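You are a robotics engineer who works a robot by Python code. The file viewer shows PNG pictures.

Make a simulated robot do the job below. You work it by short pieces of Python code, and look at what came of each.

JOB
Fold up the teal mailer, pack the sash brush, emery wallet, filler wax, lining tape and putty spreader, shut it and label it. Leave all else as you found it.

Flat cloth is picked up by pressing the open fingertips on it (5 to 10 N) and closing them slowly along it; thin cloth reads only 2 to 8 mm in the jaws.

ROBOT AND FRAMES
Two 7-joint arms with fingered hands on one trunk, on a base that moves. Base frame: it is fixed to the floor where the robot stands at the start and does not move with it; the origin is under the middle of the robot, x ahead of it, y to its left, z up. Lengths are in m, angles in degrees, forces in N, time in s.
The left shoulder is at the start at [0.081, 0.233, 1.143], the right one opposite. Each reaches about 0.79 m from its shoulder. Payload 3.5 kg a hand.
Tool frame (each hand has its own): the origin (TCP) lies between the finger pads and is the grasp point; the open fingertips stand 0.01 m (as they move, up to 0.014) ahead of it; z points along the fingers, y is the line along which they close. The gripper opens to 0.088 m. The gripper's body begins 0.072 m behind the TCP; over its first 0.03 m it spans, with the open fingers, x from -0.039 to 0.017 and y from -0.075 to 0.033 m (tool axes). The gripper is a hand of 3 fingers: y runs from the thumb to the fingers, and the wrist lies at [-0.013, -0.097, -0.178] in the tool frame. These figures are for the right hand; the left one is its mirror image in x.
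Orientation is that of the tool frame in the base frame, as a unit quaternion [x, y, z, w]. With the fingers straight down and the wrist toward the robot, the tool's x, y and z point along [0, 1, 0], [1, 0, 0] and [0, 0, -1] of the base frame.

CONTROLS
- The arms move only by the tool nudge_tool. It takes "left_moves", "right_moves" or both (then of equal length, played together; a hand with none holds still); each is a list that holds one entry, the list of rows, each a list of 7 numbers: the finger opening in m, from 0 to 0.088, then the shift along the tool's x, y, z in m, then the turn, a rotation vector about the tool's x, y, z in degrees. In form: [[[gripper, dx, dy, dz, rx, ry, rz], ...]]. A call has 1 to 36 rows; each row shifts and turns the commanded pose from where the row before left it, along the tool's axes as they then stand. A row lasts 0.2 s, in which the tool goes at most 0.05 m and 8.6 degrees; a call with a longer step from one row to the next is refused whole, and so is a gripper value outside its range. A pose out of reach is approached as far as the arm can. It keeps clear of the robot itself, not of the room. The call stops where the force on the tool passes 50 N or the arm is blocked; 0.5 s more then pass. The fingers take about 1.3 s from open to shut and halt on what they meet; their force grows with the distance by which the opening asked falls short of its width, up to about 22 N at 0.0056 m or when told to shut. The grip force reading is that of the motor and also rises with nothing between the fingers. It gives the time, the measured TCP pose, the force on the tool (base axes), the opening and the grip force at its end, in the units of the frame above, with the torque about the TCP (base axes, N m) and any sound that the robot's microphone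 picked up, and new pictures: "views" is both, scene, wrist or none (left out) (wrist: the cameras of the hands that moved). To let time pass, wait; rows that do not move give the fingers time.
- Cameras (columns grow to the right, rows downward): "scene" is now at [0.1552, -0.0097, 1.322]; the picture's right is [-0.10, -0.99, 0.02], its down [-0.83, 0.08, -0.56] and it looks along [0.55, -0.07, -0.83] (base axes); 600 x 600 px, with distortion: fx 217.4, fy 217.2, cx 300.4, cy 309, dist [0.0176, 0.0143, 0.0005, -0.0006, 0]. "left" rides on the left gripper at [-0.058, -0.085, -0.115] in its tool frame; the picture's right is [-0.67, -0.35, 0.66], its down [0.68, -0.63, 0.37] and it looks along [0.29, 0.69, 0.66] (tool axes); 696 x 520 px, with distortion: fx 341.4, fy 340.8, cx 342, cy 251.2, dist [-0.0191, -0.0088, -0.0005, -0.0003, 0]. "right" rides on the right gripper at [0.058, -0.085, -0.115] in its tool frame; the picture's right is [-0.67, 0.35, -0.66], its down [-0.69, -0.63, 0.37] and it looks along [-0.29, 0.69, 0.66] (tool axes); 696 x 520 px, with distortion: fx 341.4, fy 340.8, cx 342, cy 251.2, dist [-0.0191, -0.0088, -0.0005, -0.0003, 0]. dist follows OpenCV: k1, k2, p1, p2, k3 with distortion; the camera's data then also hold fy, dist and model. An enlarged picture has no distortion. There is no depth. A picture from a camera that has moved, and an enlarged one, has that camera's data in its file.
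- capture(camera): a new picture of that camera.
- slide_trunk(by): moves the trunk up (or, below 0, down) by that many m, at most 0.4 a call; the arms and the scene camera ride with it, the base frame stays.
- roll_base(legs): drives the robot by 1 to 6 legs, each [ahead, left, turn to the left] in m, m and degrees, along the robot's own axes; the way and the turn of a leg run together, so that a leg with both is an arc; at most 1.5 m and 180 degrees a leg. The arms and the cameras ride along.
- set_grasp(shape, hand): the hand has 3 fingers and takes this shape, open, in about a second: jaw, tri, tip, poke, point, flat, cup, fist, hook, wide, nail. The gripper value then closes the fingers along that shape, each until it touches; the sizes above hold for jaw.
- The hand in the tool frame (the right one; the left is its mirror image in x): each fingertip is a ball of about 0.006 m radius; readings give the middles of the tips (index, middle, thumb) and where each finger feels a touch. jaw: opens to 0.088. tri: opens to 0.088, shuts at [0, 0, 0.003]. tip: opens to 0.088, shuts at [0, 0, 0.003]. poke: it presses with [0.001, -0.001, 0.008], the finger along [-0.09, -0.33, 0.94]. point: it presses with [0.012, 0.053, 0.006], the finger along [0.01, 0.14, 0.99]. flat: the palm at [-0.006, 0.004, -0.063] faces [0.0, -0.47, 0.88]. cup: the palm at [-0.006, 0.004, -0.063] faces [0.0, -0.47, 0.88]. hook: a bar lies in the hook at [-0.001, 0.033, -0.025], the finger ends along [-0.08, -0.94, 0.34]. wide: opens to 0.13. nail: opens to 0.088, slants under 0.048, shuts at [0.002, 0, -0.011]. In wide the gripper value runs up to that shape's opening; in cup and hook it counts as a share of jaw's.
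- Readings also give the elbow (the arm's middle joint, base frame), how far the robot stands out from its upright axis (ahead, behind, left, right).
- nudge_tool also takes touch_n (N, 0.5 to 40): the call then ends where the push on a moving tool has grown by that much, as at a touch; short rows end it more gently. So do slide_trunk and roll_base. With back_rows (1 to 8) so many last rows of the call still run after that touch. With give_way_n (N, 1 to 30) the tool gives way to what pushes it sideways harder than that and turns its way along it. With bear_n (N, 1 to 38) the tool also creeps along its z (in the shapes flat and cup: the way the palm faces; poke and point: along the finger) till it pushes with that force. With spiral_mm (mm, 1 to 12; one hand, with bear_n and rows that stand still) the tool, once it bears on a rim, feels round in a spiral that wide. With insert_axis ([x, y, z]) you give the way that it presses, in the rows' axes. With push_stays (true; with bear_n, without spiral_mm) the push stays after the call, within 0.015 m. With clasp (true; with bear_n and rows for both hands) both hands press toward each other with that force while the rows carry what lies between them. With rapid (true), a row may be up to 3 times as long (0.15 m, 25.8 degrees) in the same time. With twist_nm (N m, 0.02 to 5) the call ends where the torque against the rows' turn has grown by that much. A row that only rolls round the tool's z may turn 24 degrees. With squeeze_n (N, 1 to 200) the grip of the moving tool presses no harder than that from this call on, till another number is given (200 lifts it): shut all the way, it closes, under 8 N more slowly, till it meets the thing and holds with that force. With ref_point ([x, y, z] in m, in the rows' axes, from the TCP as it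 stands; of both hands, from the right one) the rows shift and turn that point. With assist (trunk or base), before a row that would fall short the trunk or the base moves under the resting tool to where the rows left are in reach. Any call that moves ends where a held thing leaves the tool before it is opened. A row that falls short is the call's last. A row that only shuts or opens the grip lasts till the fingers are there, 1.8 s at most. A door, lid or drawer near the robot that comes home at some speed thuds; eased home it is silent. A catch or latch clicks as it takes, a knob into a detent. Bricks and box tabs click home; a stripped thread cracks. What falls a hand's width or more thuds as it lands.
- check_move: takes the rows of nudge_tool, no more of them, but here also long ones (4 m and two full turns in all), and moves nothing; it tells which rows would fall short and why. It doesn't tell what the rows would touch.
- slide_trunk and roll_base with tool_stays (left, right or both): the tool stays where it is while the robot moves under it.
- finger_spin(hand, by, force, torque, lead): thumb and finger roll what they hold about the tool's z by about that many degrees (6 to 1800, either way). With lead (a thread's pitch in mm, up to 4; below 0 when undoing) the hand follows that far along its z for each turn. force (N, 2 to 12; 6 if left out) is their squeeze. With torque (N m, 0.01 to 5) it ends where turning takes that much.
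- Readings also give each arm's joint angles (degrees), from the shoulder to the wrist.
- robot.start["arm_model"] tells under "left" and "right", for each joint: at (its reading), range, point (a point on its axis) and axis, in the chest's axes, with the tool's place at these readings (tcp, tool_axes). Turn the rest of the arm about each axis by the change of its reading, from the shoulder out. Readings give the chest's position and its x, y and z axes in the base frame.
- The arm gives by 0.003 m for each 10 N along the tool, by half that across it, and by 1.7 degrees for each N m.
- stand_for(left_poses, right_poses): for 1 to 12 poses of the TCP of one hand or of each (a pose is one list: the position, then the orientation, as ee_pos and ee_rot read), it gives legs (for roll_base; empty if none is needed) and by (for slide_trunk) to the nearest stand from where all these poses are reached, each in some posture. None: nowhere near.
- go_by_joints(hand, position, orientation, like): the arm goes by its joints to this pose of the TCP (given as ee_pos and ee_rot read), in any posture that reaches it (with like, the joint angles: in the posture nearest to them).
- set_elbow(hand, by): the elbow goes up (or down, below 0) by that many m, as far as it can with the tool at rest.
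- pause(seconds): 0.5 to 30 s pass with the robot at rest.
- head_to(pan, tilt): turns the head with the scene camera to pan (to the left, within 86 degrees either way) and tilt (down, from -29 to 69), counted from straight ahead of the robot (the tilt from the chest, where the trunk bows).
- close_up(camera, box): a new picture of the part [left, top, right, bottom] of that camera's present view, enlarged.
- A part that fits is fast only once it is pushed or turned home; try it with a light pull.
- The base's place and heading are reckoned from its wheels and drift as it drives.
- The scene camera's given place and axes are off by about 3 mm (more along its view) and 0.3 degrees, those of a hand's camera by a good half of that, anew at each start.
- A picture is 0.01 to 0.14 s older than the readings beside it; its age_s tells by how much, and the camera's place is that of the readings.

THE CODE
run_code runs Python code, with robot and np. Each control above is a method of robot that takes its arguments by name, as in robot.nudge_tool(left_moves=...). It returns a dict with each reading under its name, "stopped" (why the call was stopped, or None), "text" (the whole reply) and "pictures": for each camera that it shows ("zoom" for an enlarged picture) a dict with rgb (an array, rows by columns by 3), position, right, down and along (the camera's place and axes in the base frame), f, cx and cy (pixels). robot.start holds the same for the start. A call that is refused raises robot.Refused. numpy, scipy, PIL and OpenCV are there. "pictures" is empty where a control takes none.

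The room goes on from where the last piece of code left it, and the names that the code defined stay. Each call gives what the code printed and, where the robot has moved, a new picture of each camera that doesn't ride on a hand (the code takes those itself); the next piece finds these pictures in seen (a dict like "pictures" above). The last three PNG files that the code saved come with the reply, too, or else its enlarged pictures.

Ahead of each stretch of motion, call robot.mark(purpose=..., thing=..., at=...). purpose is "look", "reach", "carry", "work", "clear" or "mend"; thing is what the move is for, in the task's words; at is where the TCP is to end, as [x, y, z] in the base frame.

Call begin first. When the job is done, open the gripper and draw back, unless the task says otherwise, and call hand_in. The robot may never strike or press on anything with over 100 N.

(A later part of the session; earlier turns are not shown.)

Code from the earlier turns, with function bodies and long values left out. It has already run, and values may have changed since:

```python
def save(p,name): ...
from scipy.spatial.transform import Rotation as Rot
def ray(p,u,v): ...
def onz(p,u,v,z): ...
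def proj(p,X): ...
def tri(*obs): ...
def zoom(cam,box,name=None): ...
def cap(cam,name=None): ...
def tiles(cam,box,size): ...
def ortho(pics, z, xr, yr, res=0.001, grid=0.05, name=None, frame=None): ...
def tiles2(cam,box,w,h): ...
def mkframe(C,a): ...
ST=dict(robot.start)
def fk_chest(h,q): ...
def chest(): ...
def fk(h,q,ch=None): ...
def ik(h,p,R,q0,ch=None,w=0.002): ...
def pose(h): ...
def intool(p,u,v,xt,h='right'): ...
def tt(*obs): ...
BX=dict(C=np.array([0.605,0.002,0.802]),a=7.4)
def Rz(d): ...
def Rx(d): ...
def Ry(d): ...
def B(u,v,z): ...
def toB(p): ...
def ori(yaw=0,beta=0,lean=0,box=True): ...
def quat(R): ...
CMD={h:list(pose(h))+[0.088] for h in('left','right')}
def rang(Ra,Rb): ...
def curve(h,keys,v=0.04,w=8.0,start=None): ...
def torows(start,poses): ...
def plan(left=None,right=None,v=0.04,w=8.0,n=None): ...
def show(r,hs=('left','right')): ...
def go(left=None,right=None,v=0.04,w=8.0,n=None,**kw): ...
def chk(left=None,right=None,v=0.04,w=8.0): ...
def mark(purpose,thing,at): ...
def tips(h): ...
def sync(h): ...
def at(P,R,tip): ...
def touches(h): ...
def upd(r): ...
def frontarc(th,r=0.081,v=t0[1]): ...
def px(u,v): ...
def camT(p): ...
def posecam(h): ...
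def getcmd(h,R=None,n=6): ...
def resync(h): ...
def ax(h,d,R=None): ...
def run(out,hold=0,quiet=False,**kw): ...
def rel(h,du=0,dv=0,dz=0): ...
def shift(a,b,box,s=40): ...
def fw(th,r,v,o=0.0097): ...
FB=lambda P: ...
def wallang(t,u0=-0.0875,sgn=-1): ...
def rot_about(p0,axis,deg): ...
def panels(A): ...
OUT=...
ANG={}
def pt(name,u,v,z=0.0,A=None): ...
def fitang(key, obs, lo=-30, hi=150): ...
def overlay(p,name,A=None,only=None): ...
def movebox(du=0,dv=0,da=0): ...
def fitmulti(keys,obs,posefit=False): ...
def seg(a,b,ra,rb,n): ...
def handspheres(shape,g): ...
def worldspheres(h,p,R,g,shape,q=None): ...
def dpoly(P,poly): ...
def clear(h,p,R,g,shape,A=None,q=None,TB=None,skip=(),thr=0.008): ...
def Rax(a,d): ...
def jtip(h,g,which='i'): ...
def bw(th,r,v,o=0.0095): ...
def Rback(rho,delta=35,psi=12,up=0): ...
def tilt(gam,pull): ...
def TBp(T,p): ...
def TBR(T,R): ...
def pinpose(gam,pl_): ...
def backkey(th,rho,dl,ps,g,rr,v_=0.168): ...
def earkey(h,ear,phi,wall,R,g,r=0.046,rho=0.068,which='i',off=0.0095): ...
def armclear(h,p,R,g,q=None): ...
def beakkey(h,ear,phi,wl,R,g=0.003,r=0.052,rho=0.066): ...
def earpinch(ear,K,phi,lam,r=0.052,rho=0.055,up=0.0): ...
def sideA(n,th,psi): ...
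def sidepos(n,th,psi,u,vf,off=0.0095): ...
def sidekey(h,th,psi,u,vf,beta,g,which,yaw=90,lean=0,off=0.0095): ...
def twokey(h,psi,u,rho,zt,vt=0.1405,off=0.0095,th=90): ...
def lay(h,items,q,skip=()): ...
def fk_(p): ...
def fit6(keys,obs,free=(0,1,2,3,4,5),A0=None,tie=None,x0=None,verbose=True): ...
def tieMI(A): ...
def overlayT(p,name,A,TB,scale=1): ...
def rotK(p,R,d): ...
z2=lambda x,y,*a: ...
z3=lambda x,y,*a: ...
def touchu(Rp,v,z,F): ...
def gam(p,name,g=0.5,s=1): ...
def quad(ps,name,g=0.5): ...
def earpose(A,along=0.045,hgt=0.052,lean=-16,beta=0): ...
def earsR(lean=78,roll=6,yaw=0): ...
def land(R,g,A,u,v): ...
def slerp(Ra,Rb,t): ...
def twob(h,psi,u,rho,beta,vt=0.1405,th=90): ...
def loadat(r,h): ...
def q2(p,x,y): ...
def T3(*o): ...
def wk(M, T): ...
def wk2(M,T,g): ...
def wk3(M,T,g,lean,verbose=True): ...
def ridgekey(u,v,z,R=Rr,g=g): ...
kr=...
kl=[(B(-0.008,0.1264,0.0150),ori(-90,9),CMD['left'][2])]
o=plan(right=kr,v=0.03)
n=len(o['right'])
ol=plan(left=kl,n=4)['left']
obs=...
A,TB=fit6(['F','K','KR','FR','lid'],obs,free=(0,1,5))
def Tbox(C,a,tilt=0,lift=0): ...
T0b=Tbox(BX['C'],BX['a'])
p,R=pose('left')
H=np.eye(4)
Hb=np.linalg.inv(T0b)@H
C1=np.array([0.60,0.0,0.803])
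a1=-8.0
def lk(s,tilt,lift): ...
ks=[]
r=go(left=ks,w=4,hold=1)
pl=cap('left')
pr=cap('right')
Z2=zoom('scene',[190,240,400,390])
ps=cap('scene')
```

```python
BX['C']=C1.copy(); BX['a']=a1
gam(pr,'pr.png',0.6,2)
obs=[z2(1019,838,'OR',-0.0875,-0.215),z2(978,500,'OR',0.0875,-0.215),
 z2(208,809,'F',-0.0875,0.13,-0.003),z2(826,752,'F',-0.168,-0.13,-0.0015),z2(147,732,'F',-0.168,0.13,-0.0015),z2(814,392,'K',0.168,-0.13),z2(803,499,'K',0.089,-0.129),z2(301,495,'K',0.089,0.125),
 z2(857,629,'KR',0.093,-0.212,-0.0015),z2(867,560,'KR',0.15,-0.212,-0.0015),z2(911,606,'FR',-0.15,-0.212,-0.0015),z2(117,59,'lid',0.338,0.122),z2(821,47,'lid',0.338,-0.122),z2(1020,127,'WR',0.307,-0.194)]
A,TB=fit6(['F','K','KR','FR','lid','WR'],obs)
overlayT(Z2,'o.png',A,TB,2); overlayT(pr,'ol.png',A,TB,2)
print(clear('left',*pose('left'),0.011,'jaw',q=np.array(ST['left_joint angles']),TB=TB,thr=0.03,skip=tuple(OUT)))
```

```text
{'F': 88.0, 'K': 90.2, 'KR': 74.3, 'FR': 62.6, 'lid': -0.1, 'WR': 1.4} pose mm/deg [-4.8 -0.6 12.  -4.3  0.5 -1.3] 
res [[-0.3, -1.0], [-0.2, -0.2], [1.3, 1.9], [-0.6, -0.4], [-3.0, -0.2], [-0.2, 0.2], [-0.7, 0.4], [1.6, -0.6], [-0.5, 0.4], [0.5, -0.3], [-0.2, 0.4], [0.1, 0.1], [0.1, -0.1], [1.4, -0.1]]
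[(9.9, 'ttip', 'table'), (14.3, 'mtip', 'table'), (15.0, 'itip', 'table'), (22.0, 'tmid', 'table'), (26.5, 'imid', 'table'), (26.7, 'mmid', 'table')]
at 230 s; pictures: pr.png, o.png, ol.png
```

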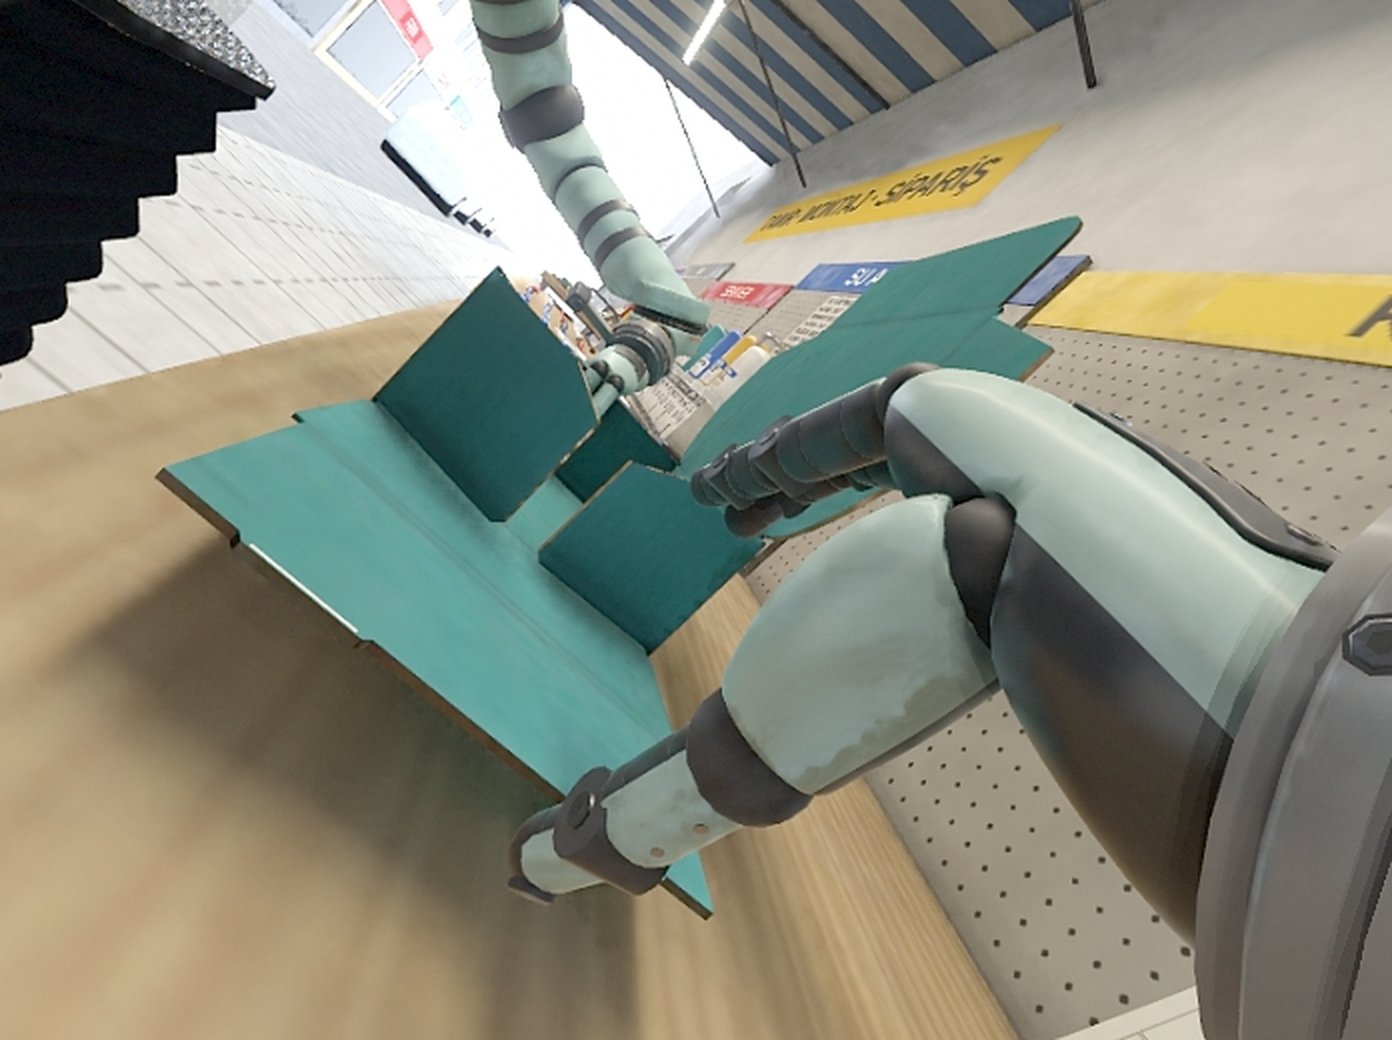

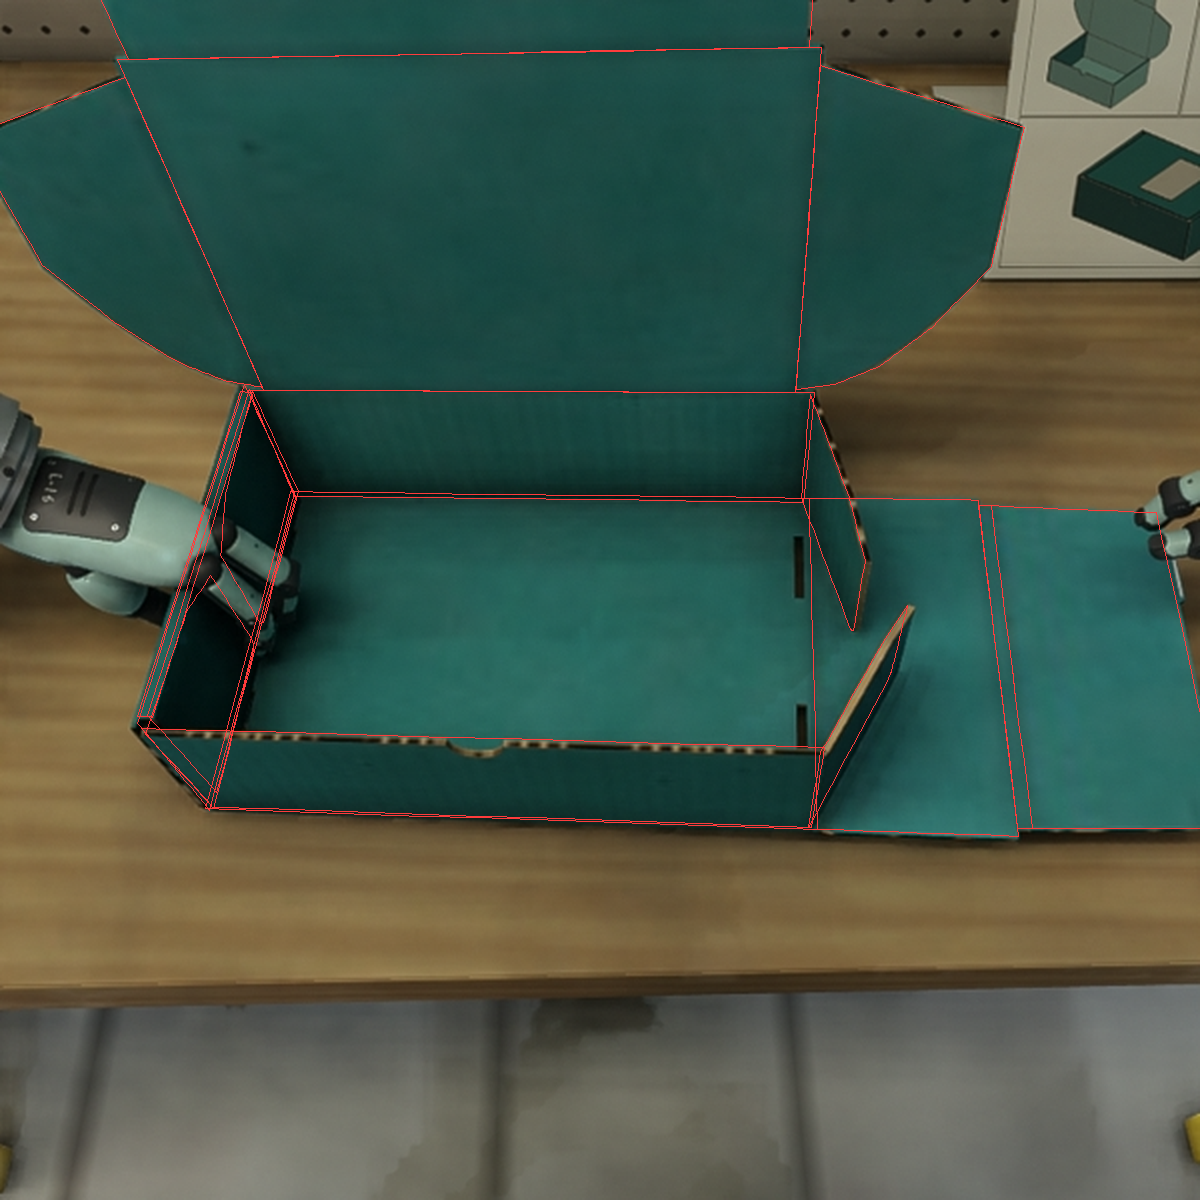

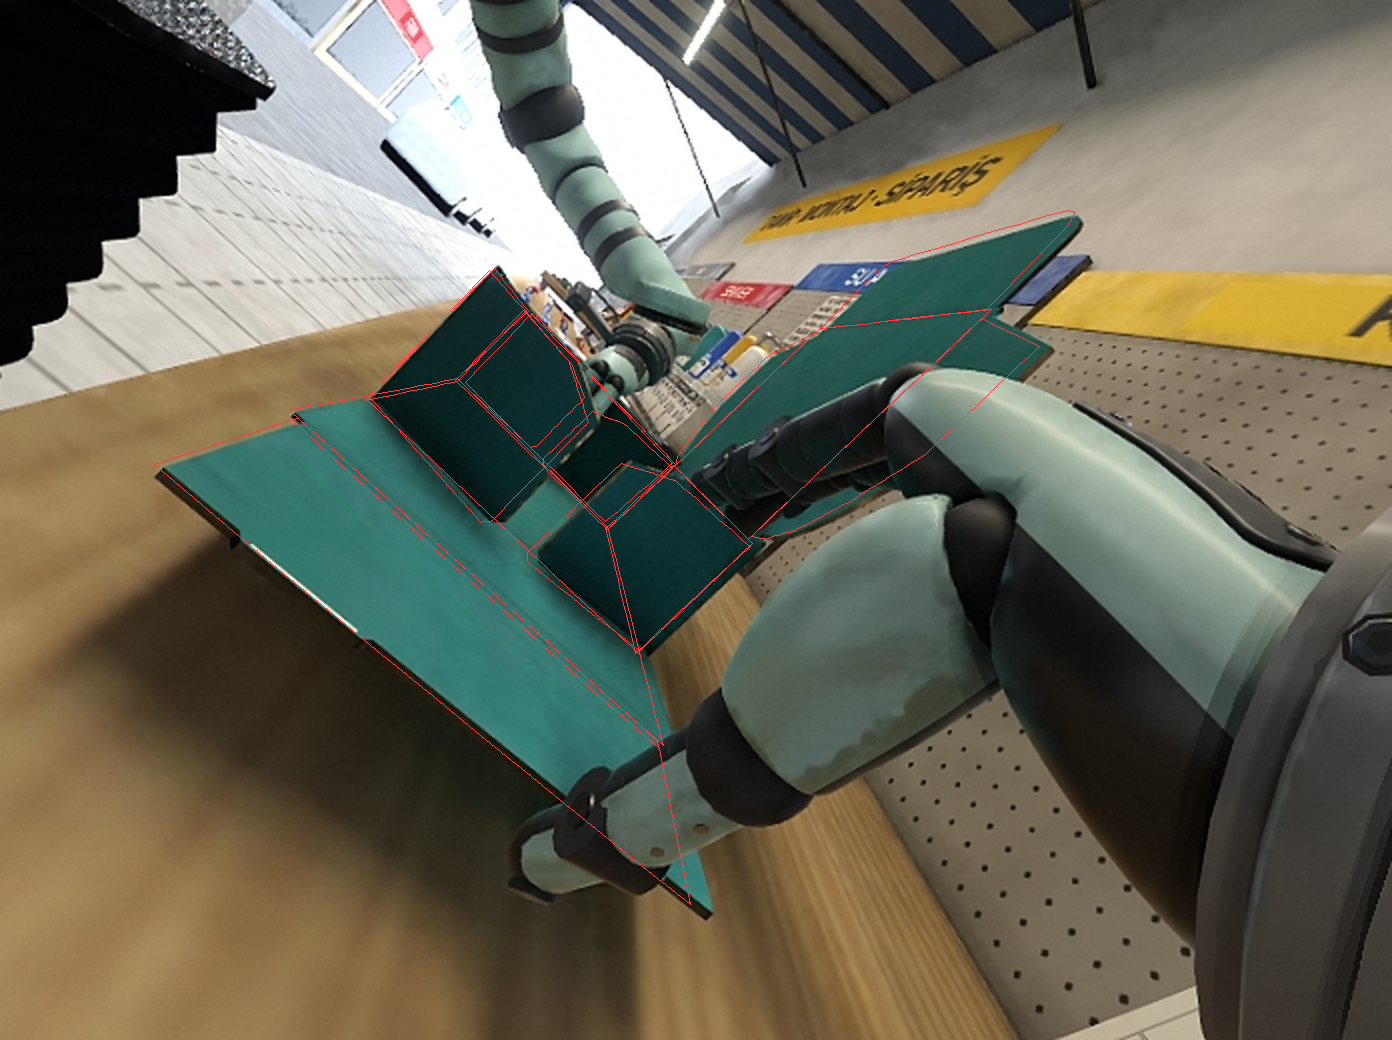

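```python
ANG.update({k:float(A[k]) for k in('F','K','KR','FR','lid','WR')})
Tnow=Tbox(BX['C'],BX['a'])@TB
p,R=pose('left'); H=np.eye(4); H[:3,:3]=R; H[:3,3]=p
Hb=np.linalg.inv(Tnow)@H; print(Hb[:3,3].round(4), Rot.from_matrix(Hb[:3,:3]@ori(-90,9,0,False).T).as_rotvec(degrees=True).round(1))
# box pose when laid flat about its left edge
Pl=(Tnow@[0,0.134,-0.003,1])[:3]; print('left edge',Pl.round(4))
BX['a']=a1-1.3; BX['C']=np.array([*(Pl-Rz(BX['a'])@[0,0.134,0])[:2],0.803]); print(BX)
def Tt(phi): return Tbox(BX['C'],BX['a'])@rot_about([0,-0.1325,-0.0015],[1,0,0],phi)
def lk(phi,dz=0):
    X=Tt(phi)@Hb; return (X[:3,3]+[0,0,dz],X[:3,:3],CMD['left'][2])
for ph in (0,20,40,50): print(ph,lk(ph)[0].round(3))
chk(left=[lk(ph) for ph in (0,10,20,30,40,45,50,55)])
print(robot.start['arm_model']['left'] if 0 else [j['range'] for j in robot.start['arm_model']['left']['joints']] if 'joints' in robot.start['arm_model']['left'] else robot.start['arm_model']['left'].keys())
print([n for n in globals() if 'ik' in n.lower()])
```

```text
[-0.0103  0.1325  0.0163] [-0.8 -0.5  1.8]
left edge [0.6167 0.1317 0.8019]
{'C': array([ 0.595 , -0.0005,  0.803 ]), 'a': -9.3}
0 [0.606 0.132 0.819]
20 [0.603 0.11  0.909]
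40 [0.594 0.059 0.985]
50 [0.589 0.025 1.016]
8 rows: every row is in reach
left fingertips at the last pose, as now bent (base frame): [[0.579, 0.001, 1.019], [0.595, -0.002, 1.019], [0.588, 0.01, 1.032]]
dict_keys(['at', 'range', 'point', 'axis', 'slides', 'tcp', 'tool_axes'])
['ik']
at 232 s; pictures: scene
```

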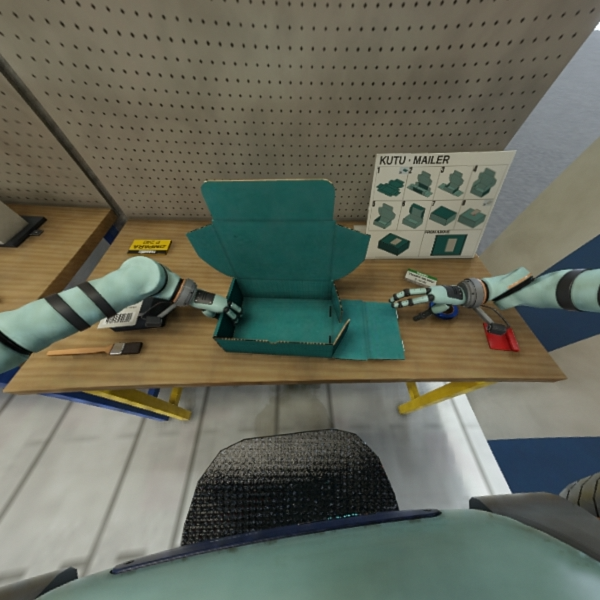

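```python
k=lk(0,-0.0008); k=(k[0],ori(-90+1.3,9.3),k[2])
print(toB(k[0]).round(4),toB(CMD['left'][0]).round(4))
mark('work','mailer: lay it flat',k[0])
r=go(left=[k],n=3)
r=upd(robot.set_grasp(shape='flat',hand='right'))
show(r); print(ST['right_fingertips'],touches('left'))
pl=cap('left'); pr=cap('right'); Z2=zoom('scene',[190,240,400,390]); ps=cap('scene')
quad([pl,pr,zoom('scene',[370,260,490,350]),ps],'q.png',0.6); gam(Z2,'z2.png',0.6,2)
print(robot.start['arm_model']['left']['range'])
```

```text
[-0.0103  0.1325  0.0155] [-0.0104  0.1341  0.0179]
  left err mm [1.2 0.5 1.8] cmd-target [-0.5  0.3 -0.1] deg 0.15
t 233.5 stopped: None
  left pos [0.6076, 0.1322, 0.8203] box [-0.009   0.133   0.0173] F [0.1 1.7 3.3] gap 0.0112 gf 22.3 q [59.1, 58.3, -60.6, 94.5, 133.2, -64.7, -50.7] elb [0.4214, 0.4405, 1.0408]
  > left_touch: [[-0.0064, 0.0081, 0.0019], [0.011, 0.0084, 0.0011], [0.0008, -0.0014, 0.0018]]
  > left joints allow a turn about the tool's z of: [200.0, -40.0]
t 234.7 stopped: None
  left pos [0.6077, 0.1321, 0.8203] box [-0.0089  0.1329  0.0173] F [0.1 1.3 4.4] gap 0.0112 gf 22.7 q [59.1, 58.3, -60.5, 94.5, 133.3, -64.7, -50.9] elb [0.4214, 0.4405, 1.0408]
  right pos [0.5606, -0.3008, 0.8847] box [ 0.0146 -0.3019  0.0817] F [ 0.1 -0.1 -0.4] gap 0.0 gf 0.1 q [83.9, 89.3, -117.2, 94.8, -2.5, 74.6, 22.9] elb [0.3441, -0.5092, 1.173]
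  > left_touch: [[-0.0061, 0.007, 0.0018], [0.0099, 0.0089, 0.0008], [0.0008, -0.0007, 0.0005]]
[[0.0103, 0.08, -0.0194], [-0.0091, 0.0848, -0.0115], [0.0423, 0.0419, -0.0362]] [array([-0.0148,  0.1256,  0.0167]), array([0.0012, 0.1242, 0.018 ]), array([-0.0081,  0.1335,  0.0167])]
[[-66.0, 170.0], [-23.0, 147.0], [-147.0, 147.0], [2.0, 144.0], [-164.0, 164.0], [-164.0, 164.0], [-172.0, 172.0]]
at 235 s; pictures: scene, q.png, z2.png
```

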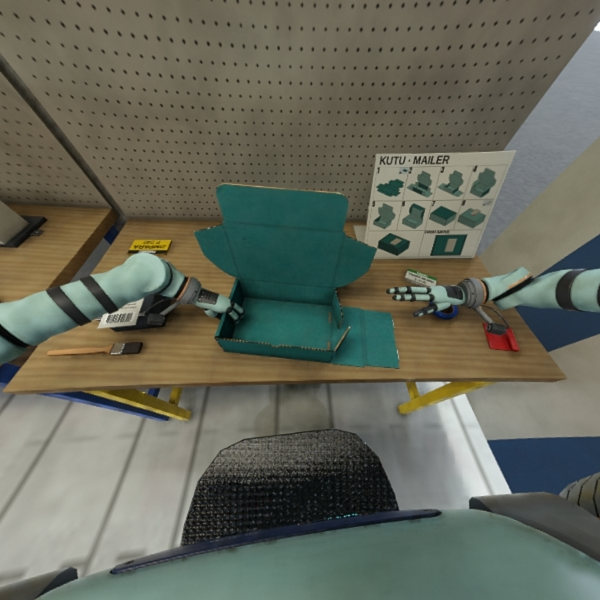

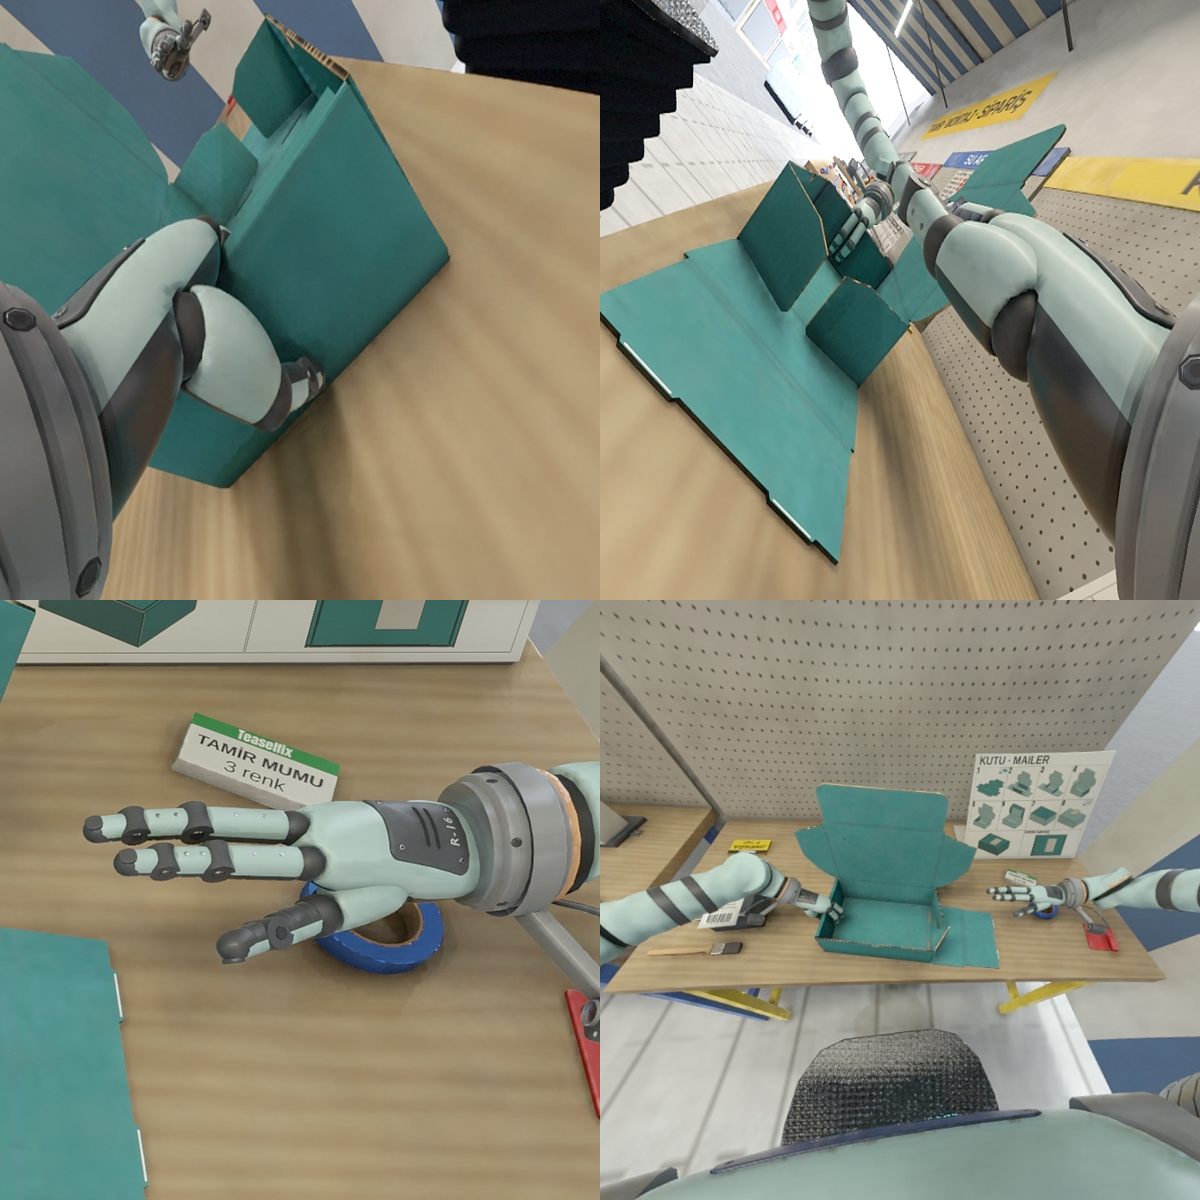

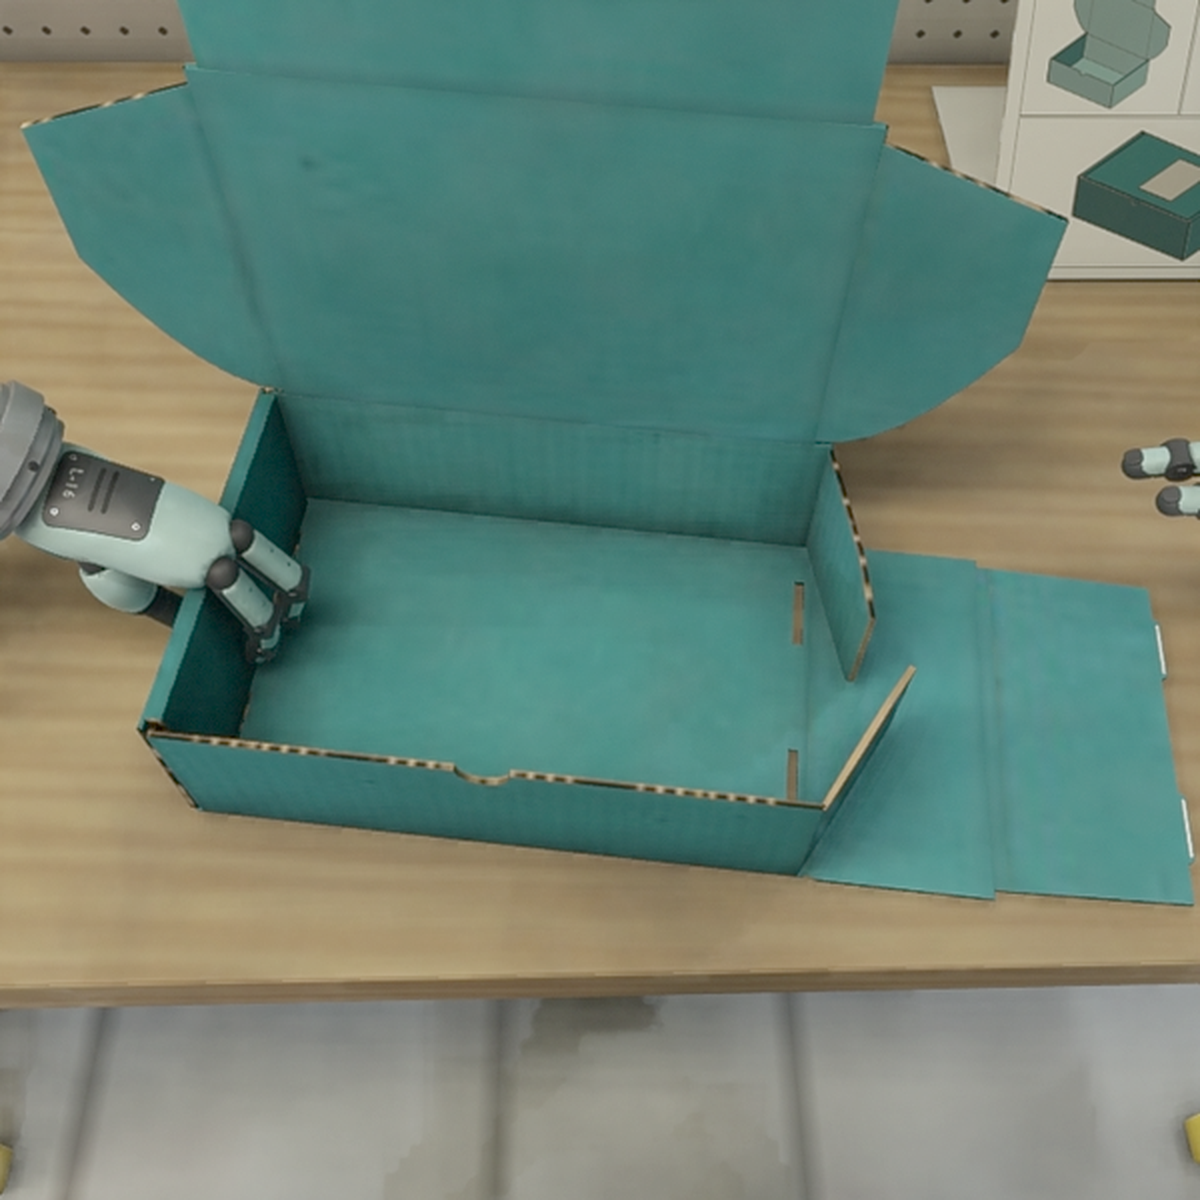

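```python
obs=[z2(994,897,'OR',-0.0875,-0.215),z2(975,561,'OR',0.0875,-0.215),z2(1147,589,'IR',0.081,-0.299),z2(1193,903,'IR',-0.081,-0.299),
 z2(201,809,'F',-0.0875,0.13,-0.003),z2(825,806,'F',-0.168,-0.13,-0.0015),z2(150,733,'F',-0.168,0.13,-0.0015),z2(832,445,'K',0.168,-0.13),z2(806,546,'K',0.089,-0.129),z2(308,497,'K',0.089,0.125),
 z2(851,680,'KR',0.093,-0.212,-0.0015),z2(872,620,'KR',0.15,-0.212,-0.0015),z2(912,669,'FR',-0.15,-0.212,-0.0015),z2(187,68,'lid',0.338,0.122),z2(884,127,'lid',0.338,-0.122),z2(1066,221,'WR',0.307,-0.194)]
A,TB=fit6(['F','K','KR','FR','lid','WR'],obs,free=(0,1,5))
ANG.update({k:float(A[k]) for k in('F','K','KR','FR','lid','WR')})
movebox(TB[0,3],TB[1,3],np.degrees(np.arctan2(TB[1,0],TB[0,0])))
for e in('FR','KR'):
    for a_ in (ANG[e],75,82,90):
        A=dict(ANG); A[e]=a_; s=-1 if e=='FR' else 1
        print(e,a_,pt(e,s*0.094,-0.212,-0.003,A).round(4),pt(e,s*0.12,-0.212,-0.003,A).round(4))
print(toB(pose('left')[0]).round(4), touches('left'))
```

```text
{'F': 88.6, 'K': 90.5, 'KR': 74.4, 'FR': 62.2, 'lid': -0.8, 'WR': 2.0} pose mm/deg [-5.8  0.6  0.   0.   0.  -2.9] 
res [[0.3, 0.1], [0.8, -0.7], [0.0, -0.9], [-0.1, 0.8], [1.0, 1.9], [-1.3, -0.0], [-1.3, -0.4], [-0.4, 1.0], [-0.2, -0.4], [2.9, -0.5], [-0.2, 0.3], [0.1, -0.8], [0.0, -0.0], [-1.1, -0.1], [-0.5, -0.4], [0.9, -0.0]]
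box {'C': array([0.5894, 0.001 , 0.803 ]), 'a': np.float64(-12.182409330703408)}
FR 62.158562938648664 [-0.0159 -0.1696  0.0067] [-0.0165 -0.1696  0.0327]
FR 75 [-0.0089 -0.1527  0.0069] [-0.0095 -0.1527  0.0329]
FR 82 [-0.0067 -0.1429  0.0069] [-0.0073 -0.1429  0.0329]
FR 90 [-0.0057 -0.1315  0.0069] [-0.0063 -0.1315  0.0329]
KR 74.37665098442055 [ 0.0089 -0.1535  0.0043] [ 0.0087 -0.1535  0.0303]
KR 75 [ 0.0086 -0.1527  0.0043] [ 0.0084 -0.1527  0.0303]
KR 82 [ 0.0065 -0.1429  0.0043] [ 0.0062 -0.1429  0.0303]
KR 90 [ 0.0054 -0.1315  0.0043] [ 0.0052 -0.1315  0.0303]
[-0.0098  0.132   0.0173] [array([-0.0153,  0.1244,  0.0167]), array([0.0007, 0.1239, 0.018 ]), array([-0.009 ,  0.1327,  0.0167])]
at 235 s; pictures: none, as the robot has not moved
```

```python
FT=np.array(ST['right_fingertips']); Fm=(FT[0]+FT[1])/2
def flatR(yaw,beta,ln): return ori(yaw,beta)@Rax([0,0.77,0.64],ln)
best=None
for ln in (-14,-7,0,7,14):
    for yw in (90,82,75):
        R=flatR(yw,8,ln); d=((FT-Fm)@R.T)@Rz(BX['a']); print(ln,yw,d.round(4).tolist())
```

```text
-14 90 [[-0.0098, -0.0042, 0.0015], [0.0098, 0.0042, -0.0015], [-0.0381, -0.0481, 0.0066]]
-14 82 [[-0.0103, -0.0028, 0.0015], [0.0103, 0.0028, -0.0015], [-0.0444, -0.0424, 0.0066]]
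-14 75 [[-0.0105, -0.0015, 0.0015], [0.0105, 0.0015, -0.0015], [-0.0492, -0.0367, 0.0066]]
-7 90 [[-0.0098, -0.0036, 0.0026], [0.0098, 0.0036, -0.0026], [-0.0402, -0.0456, 0.0107]]
-7 82 [[-0.0102, -0.0022, 0.0026], [0.0102, 0.0022, -0.0026], [-0.0461, -0.0396, 0.0107]]
-7 75 [[-0.0104, -0.0009, 0.0026], [0.0104, 0.0009, -0.0026], [-0.0506, -0.0337, 0.0107]]
0 90 [[-0.0097, -0.0029, 0.0036], [0.0097, 0.0029, -0.0036], [-0.0417, -0.043, 0.0149]]
0 82 [[-0.01, -0.0015, 0.0036], [0.01, 0.0015, -0.0036], [-0.0473, -0.0368, 0.0149]]
0 75 [[-0.0101, -0.0003, 0.0036], [0.0101, 0.0003, -0.0036], [-0.0514, -0.0307, 0.0149]]
7 90 [[-0.0094, -0.0023, 0.0046], [0.0094, 0.0023, -0.0046], [-0.0426, -0.0403, 0.0193]]
7 82 [[-0.0097, -0.001, 0.0046], [0.0097, 0.001, -0.0046], [-0.0478, -0.034, 0.0193]]
7 75 [[-0.0097, 0.0002, 0.0046], [0.0097, -0.0002, -0.0046], [-0.0516, -0.0279, 0.0193]]
14 90 [[-0.009, -0.0017, 0.0055], [0.009, 0.0017, -0.0055], [-0.0429, -0.0375, 0.0237]]
14 82 [[-0.0092, -0.0004, 0.0055], [0.0092, 0.0004, -0.0055], [-0.0477, -0.0312, 0.0237]]
14 75 [[-0.0092, 0.0007, 0.0055], [0.0092, -0.0007, -0.0055], [-0.0511, -0.0252, 0.0237]]
at 235 s; pictures: none, as the robot has not moved
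```

```python
Rf=flatR(80,8,-7)
fk_=lambda u,v,z,R=Rf:(at(B(u,v,z),R,Fm),R,0.088)
CMD['right'][1]=pose('right')[1]; CMD['right'][0]=pose('right')[0]
print(toB(CMD['right'][0]+CMD['right'][1]@Fm).round(3))
ks=[fk_(-0.004,-0.215,0.075,flatR(84,20,-4)),fk_(-0.009,-0.195,0.028),fk_(-0.008,-0.177,0.018)]
ks2=[fk_(-0.001,-0.163,0.015),fk_(0,-0.151,0.013),fk_(0,-0.1418,0.0115),fk_(0,-0.1410,0.0058)]
chk(right=ks+ks2)
mark('work','mailer: push the right ears in and hold the right side panel down',ks2[-1][0])
o1=plan(right=ks,v=0.03)['right']; c=curve('right',ks2,start=list(ks[-1]))[0]
o={'right':o1+[c((i+1)/6) for i in range(6)]}
r=run(o,hold=1); loadat(r,'right'); print(toB(tips('right')).round(4),touches('right'))
pl=cap('left'); pr=cap('right'); Z2=zoom('scene',[190,240,400,390]); ps=cap('scene')
quad([pl,pr,zoom('scene',[300,290,380,370]),ps],'q.png',0.6)
```

```text
[ 0.031 -0.246  0.145]
6 rows: every row is in reach
right fingertips at the last pose, as now bent (base frame): [[0.548, -0.136, 0.811], [0.569, -0.137, 0.807], [0.504, -0.163, 0.819]]
  right err mm [-2.2 -0.5 -0.7] cmd-target [-0.7 -0.1 -0.2] deg 0.07
t 237.5 stopped: None
  right pos [0.5353, -0.2134, 0.7818] box [-0.0077 -0.221  -0.0212] F [ 0.3 -0.1 -0.6] gap 0.0 gf 0.0 q [83.7, 80.4, -116.6, 120.6, 10.2, 0.7, 49.0] elb [0.3845, -0.4909, 1.158]
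  > left_touch: [[-0.0063, 0.0082, 0.0021], [0.0104, 0.0081, 0.0007], [0.0012, -0.0007, 0.0005]]
  > right_touch: [[0.0093, 0.0822, -0.0159], -, -]
  > right joints allow a turn about the tool's z of: [160.0, -240.0]
F [ 0.3 -0.1 -0.6] T [-0.01 -0.01  0.01] line through [-0.025 -0.218 -0.031]
[[-0.0127 -0.1435  0.0061]
 [ 0.0076 -0.1359  0.0069]
 [-0.0413 -0.1753  0.0208]] [array([-0.011 , -0.1409,  0.0046]), None, None]
at 238 s; pictures: scene, q.png
```

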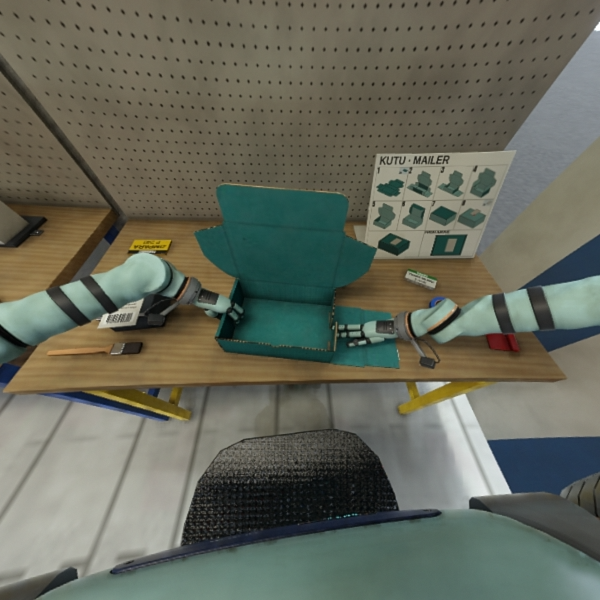

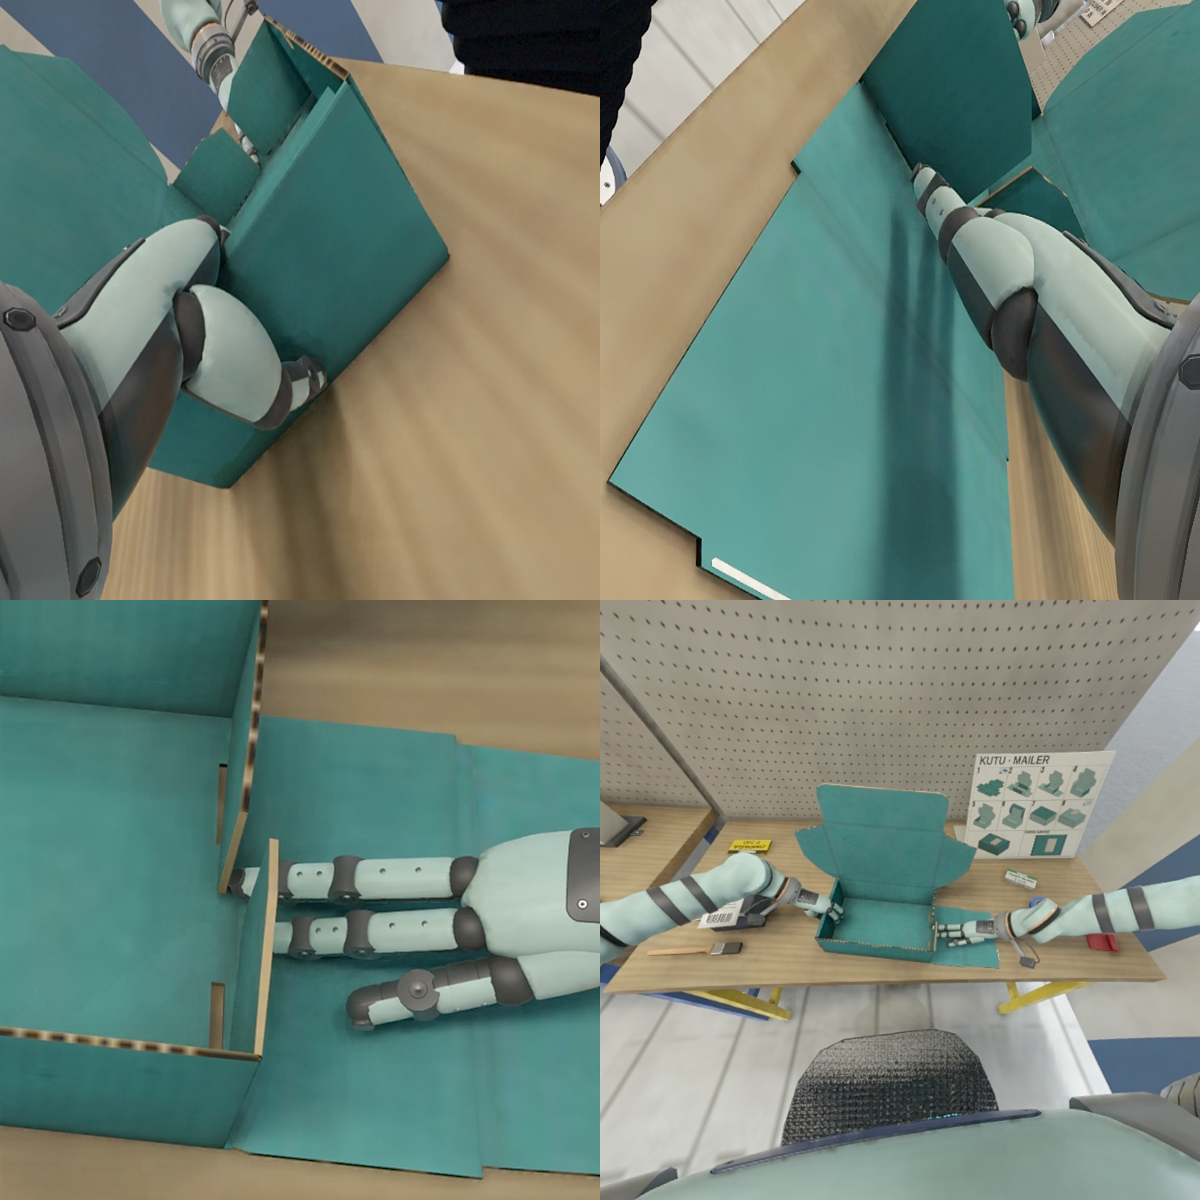

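```python
print(ST['right_fingertips'])
p,R,g=CMD['right']
r=go(right=[(p+Rz(BX['a'])@np.array([0.0015,-0.002,-0.0045]),R,g)],n=2,hold=1); loadat(r,'right'); print(ST['right_fingertips'],toB(tips('right')).round(4),touches('right'))
p,R=pose('left'); H=np.eye(4); H[:3,:3]=CMD['left'][1]; H[:3,3]=p
Hb=np.linalg.inv(Tbox(BX['C'],BX['a']))@H
chk(left=[lk(ph) for ph in (0,10,20,30,40,45,52)])
q=np.array(ST['left_joint angles'])
for ph in (10,25,40,52):
    k=lk(ph); q,e1,e2=ik('left',k[0],k[1],q); TBt=np.linalg.inv(Tbox(BX['C'],BX['a']))@Tt(ph)
    print(ph,q.round(),clear('left',*k,'jaw',q=q,TB=TBt,thr=0.03,skip=('OL','ML','IL','FL','KL','base','table')))
```

```text
[[0.0105, 0.0796, -0.0179], [-0.0088, 0.0891, -0.0153], [0.0339, 0.0476, -0.0396]]
  right err mm [ 0.9  0.5 -0.6] cmd-target [-0.2  0.3 -0. ] deg 0.53
t 238.6 stopped: None
  right pos [0.5389, -0.2152, 0.7772] box [-0.0038 -0.222  -0.0258] F [0.3 0.1 2.6] gap 0.0 gf 0.1 q [82.1, 80.3, -115.2, 119.6, 9.7, 1.6, 48.3] elb [0.3854, -0.4901, 1.153]
  > left_touch: [[-0.0053, 0.0075, 0.0018], [0.0101, 0.0092, 0.001], [0.0006, -0.0007, 0.001]]
  > right_touch: [[0.0099, 0.0808, -0.0159], [-0.008, 0.09, -0.0113], -]
  > right joints allow a turn about the tool's z of: [160.0, -240.0]
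F [0.3 0.1 2.6] T [ 0.25 -0.04  0.11] line through [ 0.011 -0.13  -0.03 ]
[[0.01, 0.0794, -0.019], [-0.0088, 0.0891, -0.0153], [0.0339, 0.0476, -0.0396]] [[-0.0087 -0.1452  0.0032]
 [ 0.0113 -0.1371  0.003 ]
 [-0.0376 -0.1767  0.0165]] [array([-0.0081, -0.1434,  0.0004]), array([ 0.011 , -0.1356, -0.0009]), None]
7 rows: every row is in reach
left fingertips at the last pose, as now bent (base frame): [[0.576, 0.013, 1.012], [0.591, 0.009, 1.012], [0.584, 0.023, 1.024]]
10 [ 70.  60. -65. 101. 126. -68. -34.] []
25 [ 88.  56. -73. 105. 124. -80. -11.] []
40 [106.  46. -81. 102. 130. -93.   6.] []
52 [ 118.   34.  -87.   93.  139. -103.   14.] []
at 239 s; pictures: scene
```

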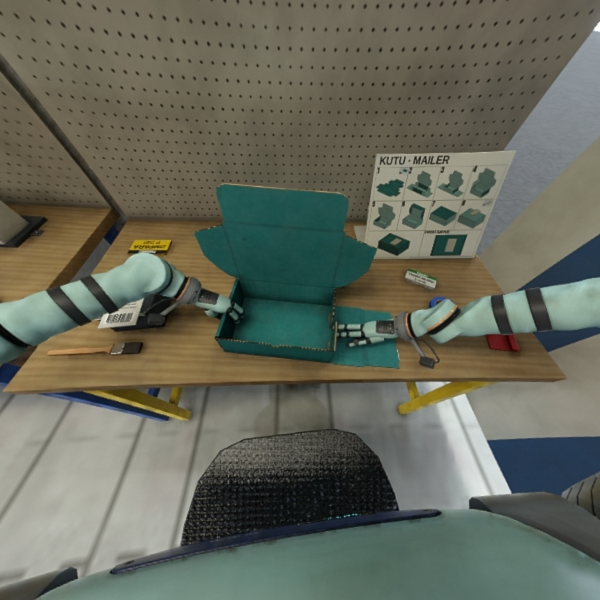

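```python
p,R,g=CMD['right']; kR=(p+Rz(BX['a'])@np.array([0,-0.002,-0.003]),R,g)
mark('work','mailer: fold the right side crease by lifting the left side',lk(50)[0])
o={'left':[tuple(CMD['left']),lk(0,-0.0005),lk(0.7)]+[lk(ph) for ph in(2.5,5,8,11.5,15,18.5,22,25)],'right':[((p+kR[0])/2,R,g)]+[kR]*10}
r=run(o); loadat(r,'right'); loadat(r,'left'); print(toB(tips('right')).round(4),touches('right'))
pl=cap('left'); pr=cap('right'); Z2=zoom('scene',[190,240,400,390]); ps=cap('scene')
quad([pl,pr,zoom('scene',[300,290,380,370]),ps],'q.png',0.6)
```

```text
left err mm [ 0.7  0.7 -1.7] cmd-target [-0.3  0.5 -0.4] deg 0.21
  right err mm [0.2 0.6 0.1] cmd-target [-0.2 -0.  -0.3] deg 0.7
t 241.3 stopped: None
  left pos [0.601, 0.1005, 0.9286] box [-0.0097  0.0997  0.1256] F [-0.1 -0.4 -1.8] gap 0.011 gf 21.7 q [87.9, 57.0, -72.5, 106.4, 123.5, -79.7, -10.5] elb [0.4786, 0.401, 1.1469]
  right pos [0.5378, -0.2169, 0.7749] box [-0.0045 -0.2239 -0.0281] F [-0.7  0.8  5.8] gap 0.0804 gf 0.1 q [81.0, 80.4, -114.4, 119.2, 9.5, 2.1, 48.0] elb [0.3825, -0.4928, 1.1495]
  > left_touch: [[-0.0062, 0.0087, 0.0013], [0.0104, 0.0091, 0.001], [0.0001, -0.0011, 0.0005]]
  > right_touch: [[0.0102, 0.0818, -0.0173], [-0.0089, 0.089, -0.0129], -]
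  > left joints allow a turn about the tool's z of: [60.0, -150.0]
  > right joints allow a turn about the tool's z of: [160.0, -240.0]
F [-0.7  0.8  5.8] T [ 0.39 -0.11  0.03] line through [ 0.015 -0.158 -0.035]
F [-0.1 -0.4 -1.8] T [ 0.01 -0.01 -0.04] line through [-0.009  0.092  0.127]
[[-0.0092 -0.1452  0.0035]
 [ 0.0111 -0.1394  0.0026]
 [-0.0383 -0.1785  0.0142]] [array([-0.0089, -0.1445, -0.0002]), array([ 0.0112, -0.1389, -0.0014]), None]
at 241 s; pictures: scene, q.png
```

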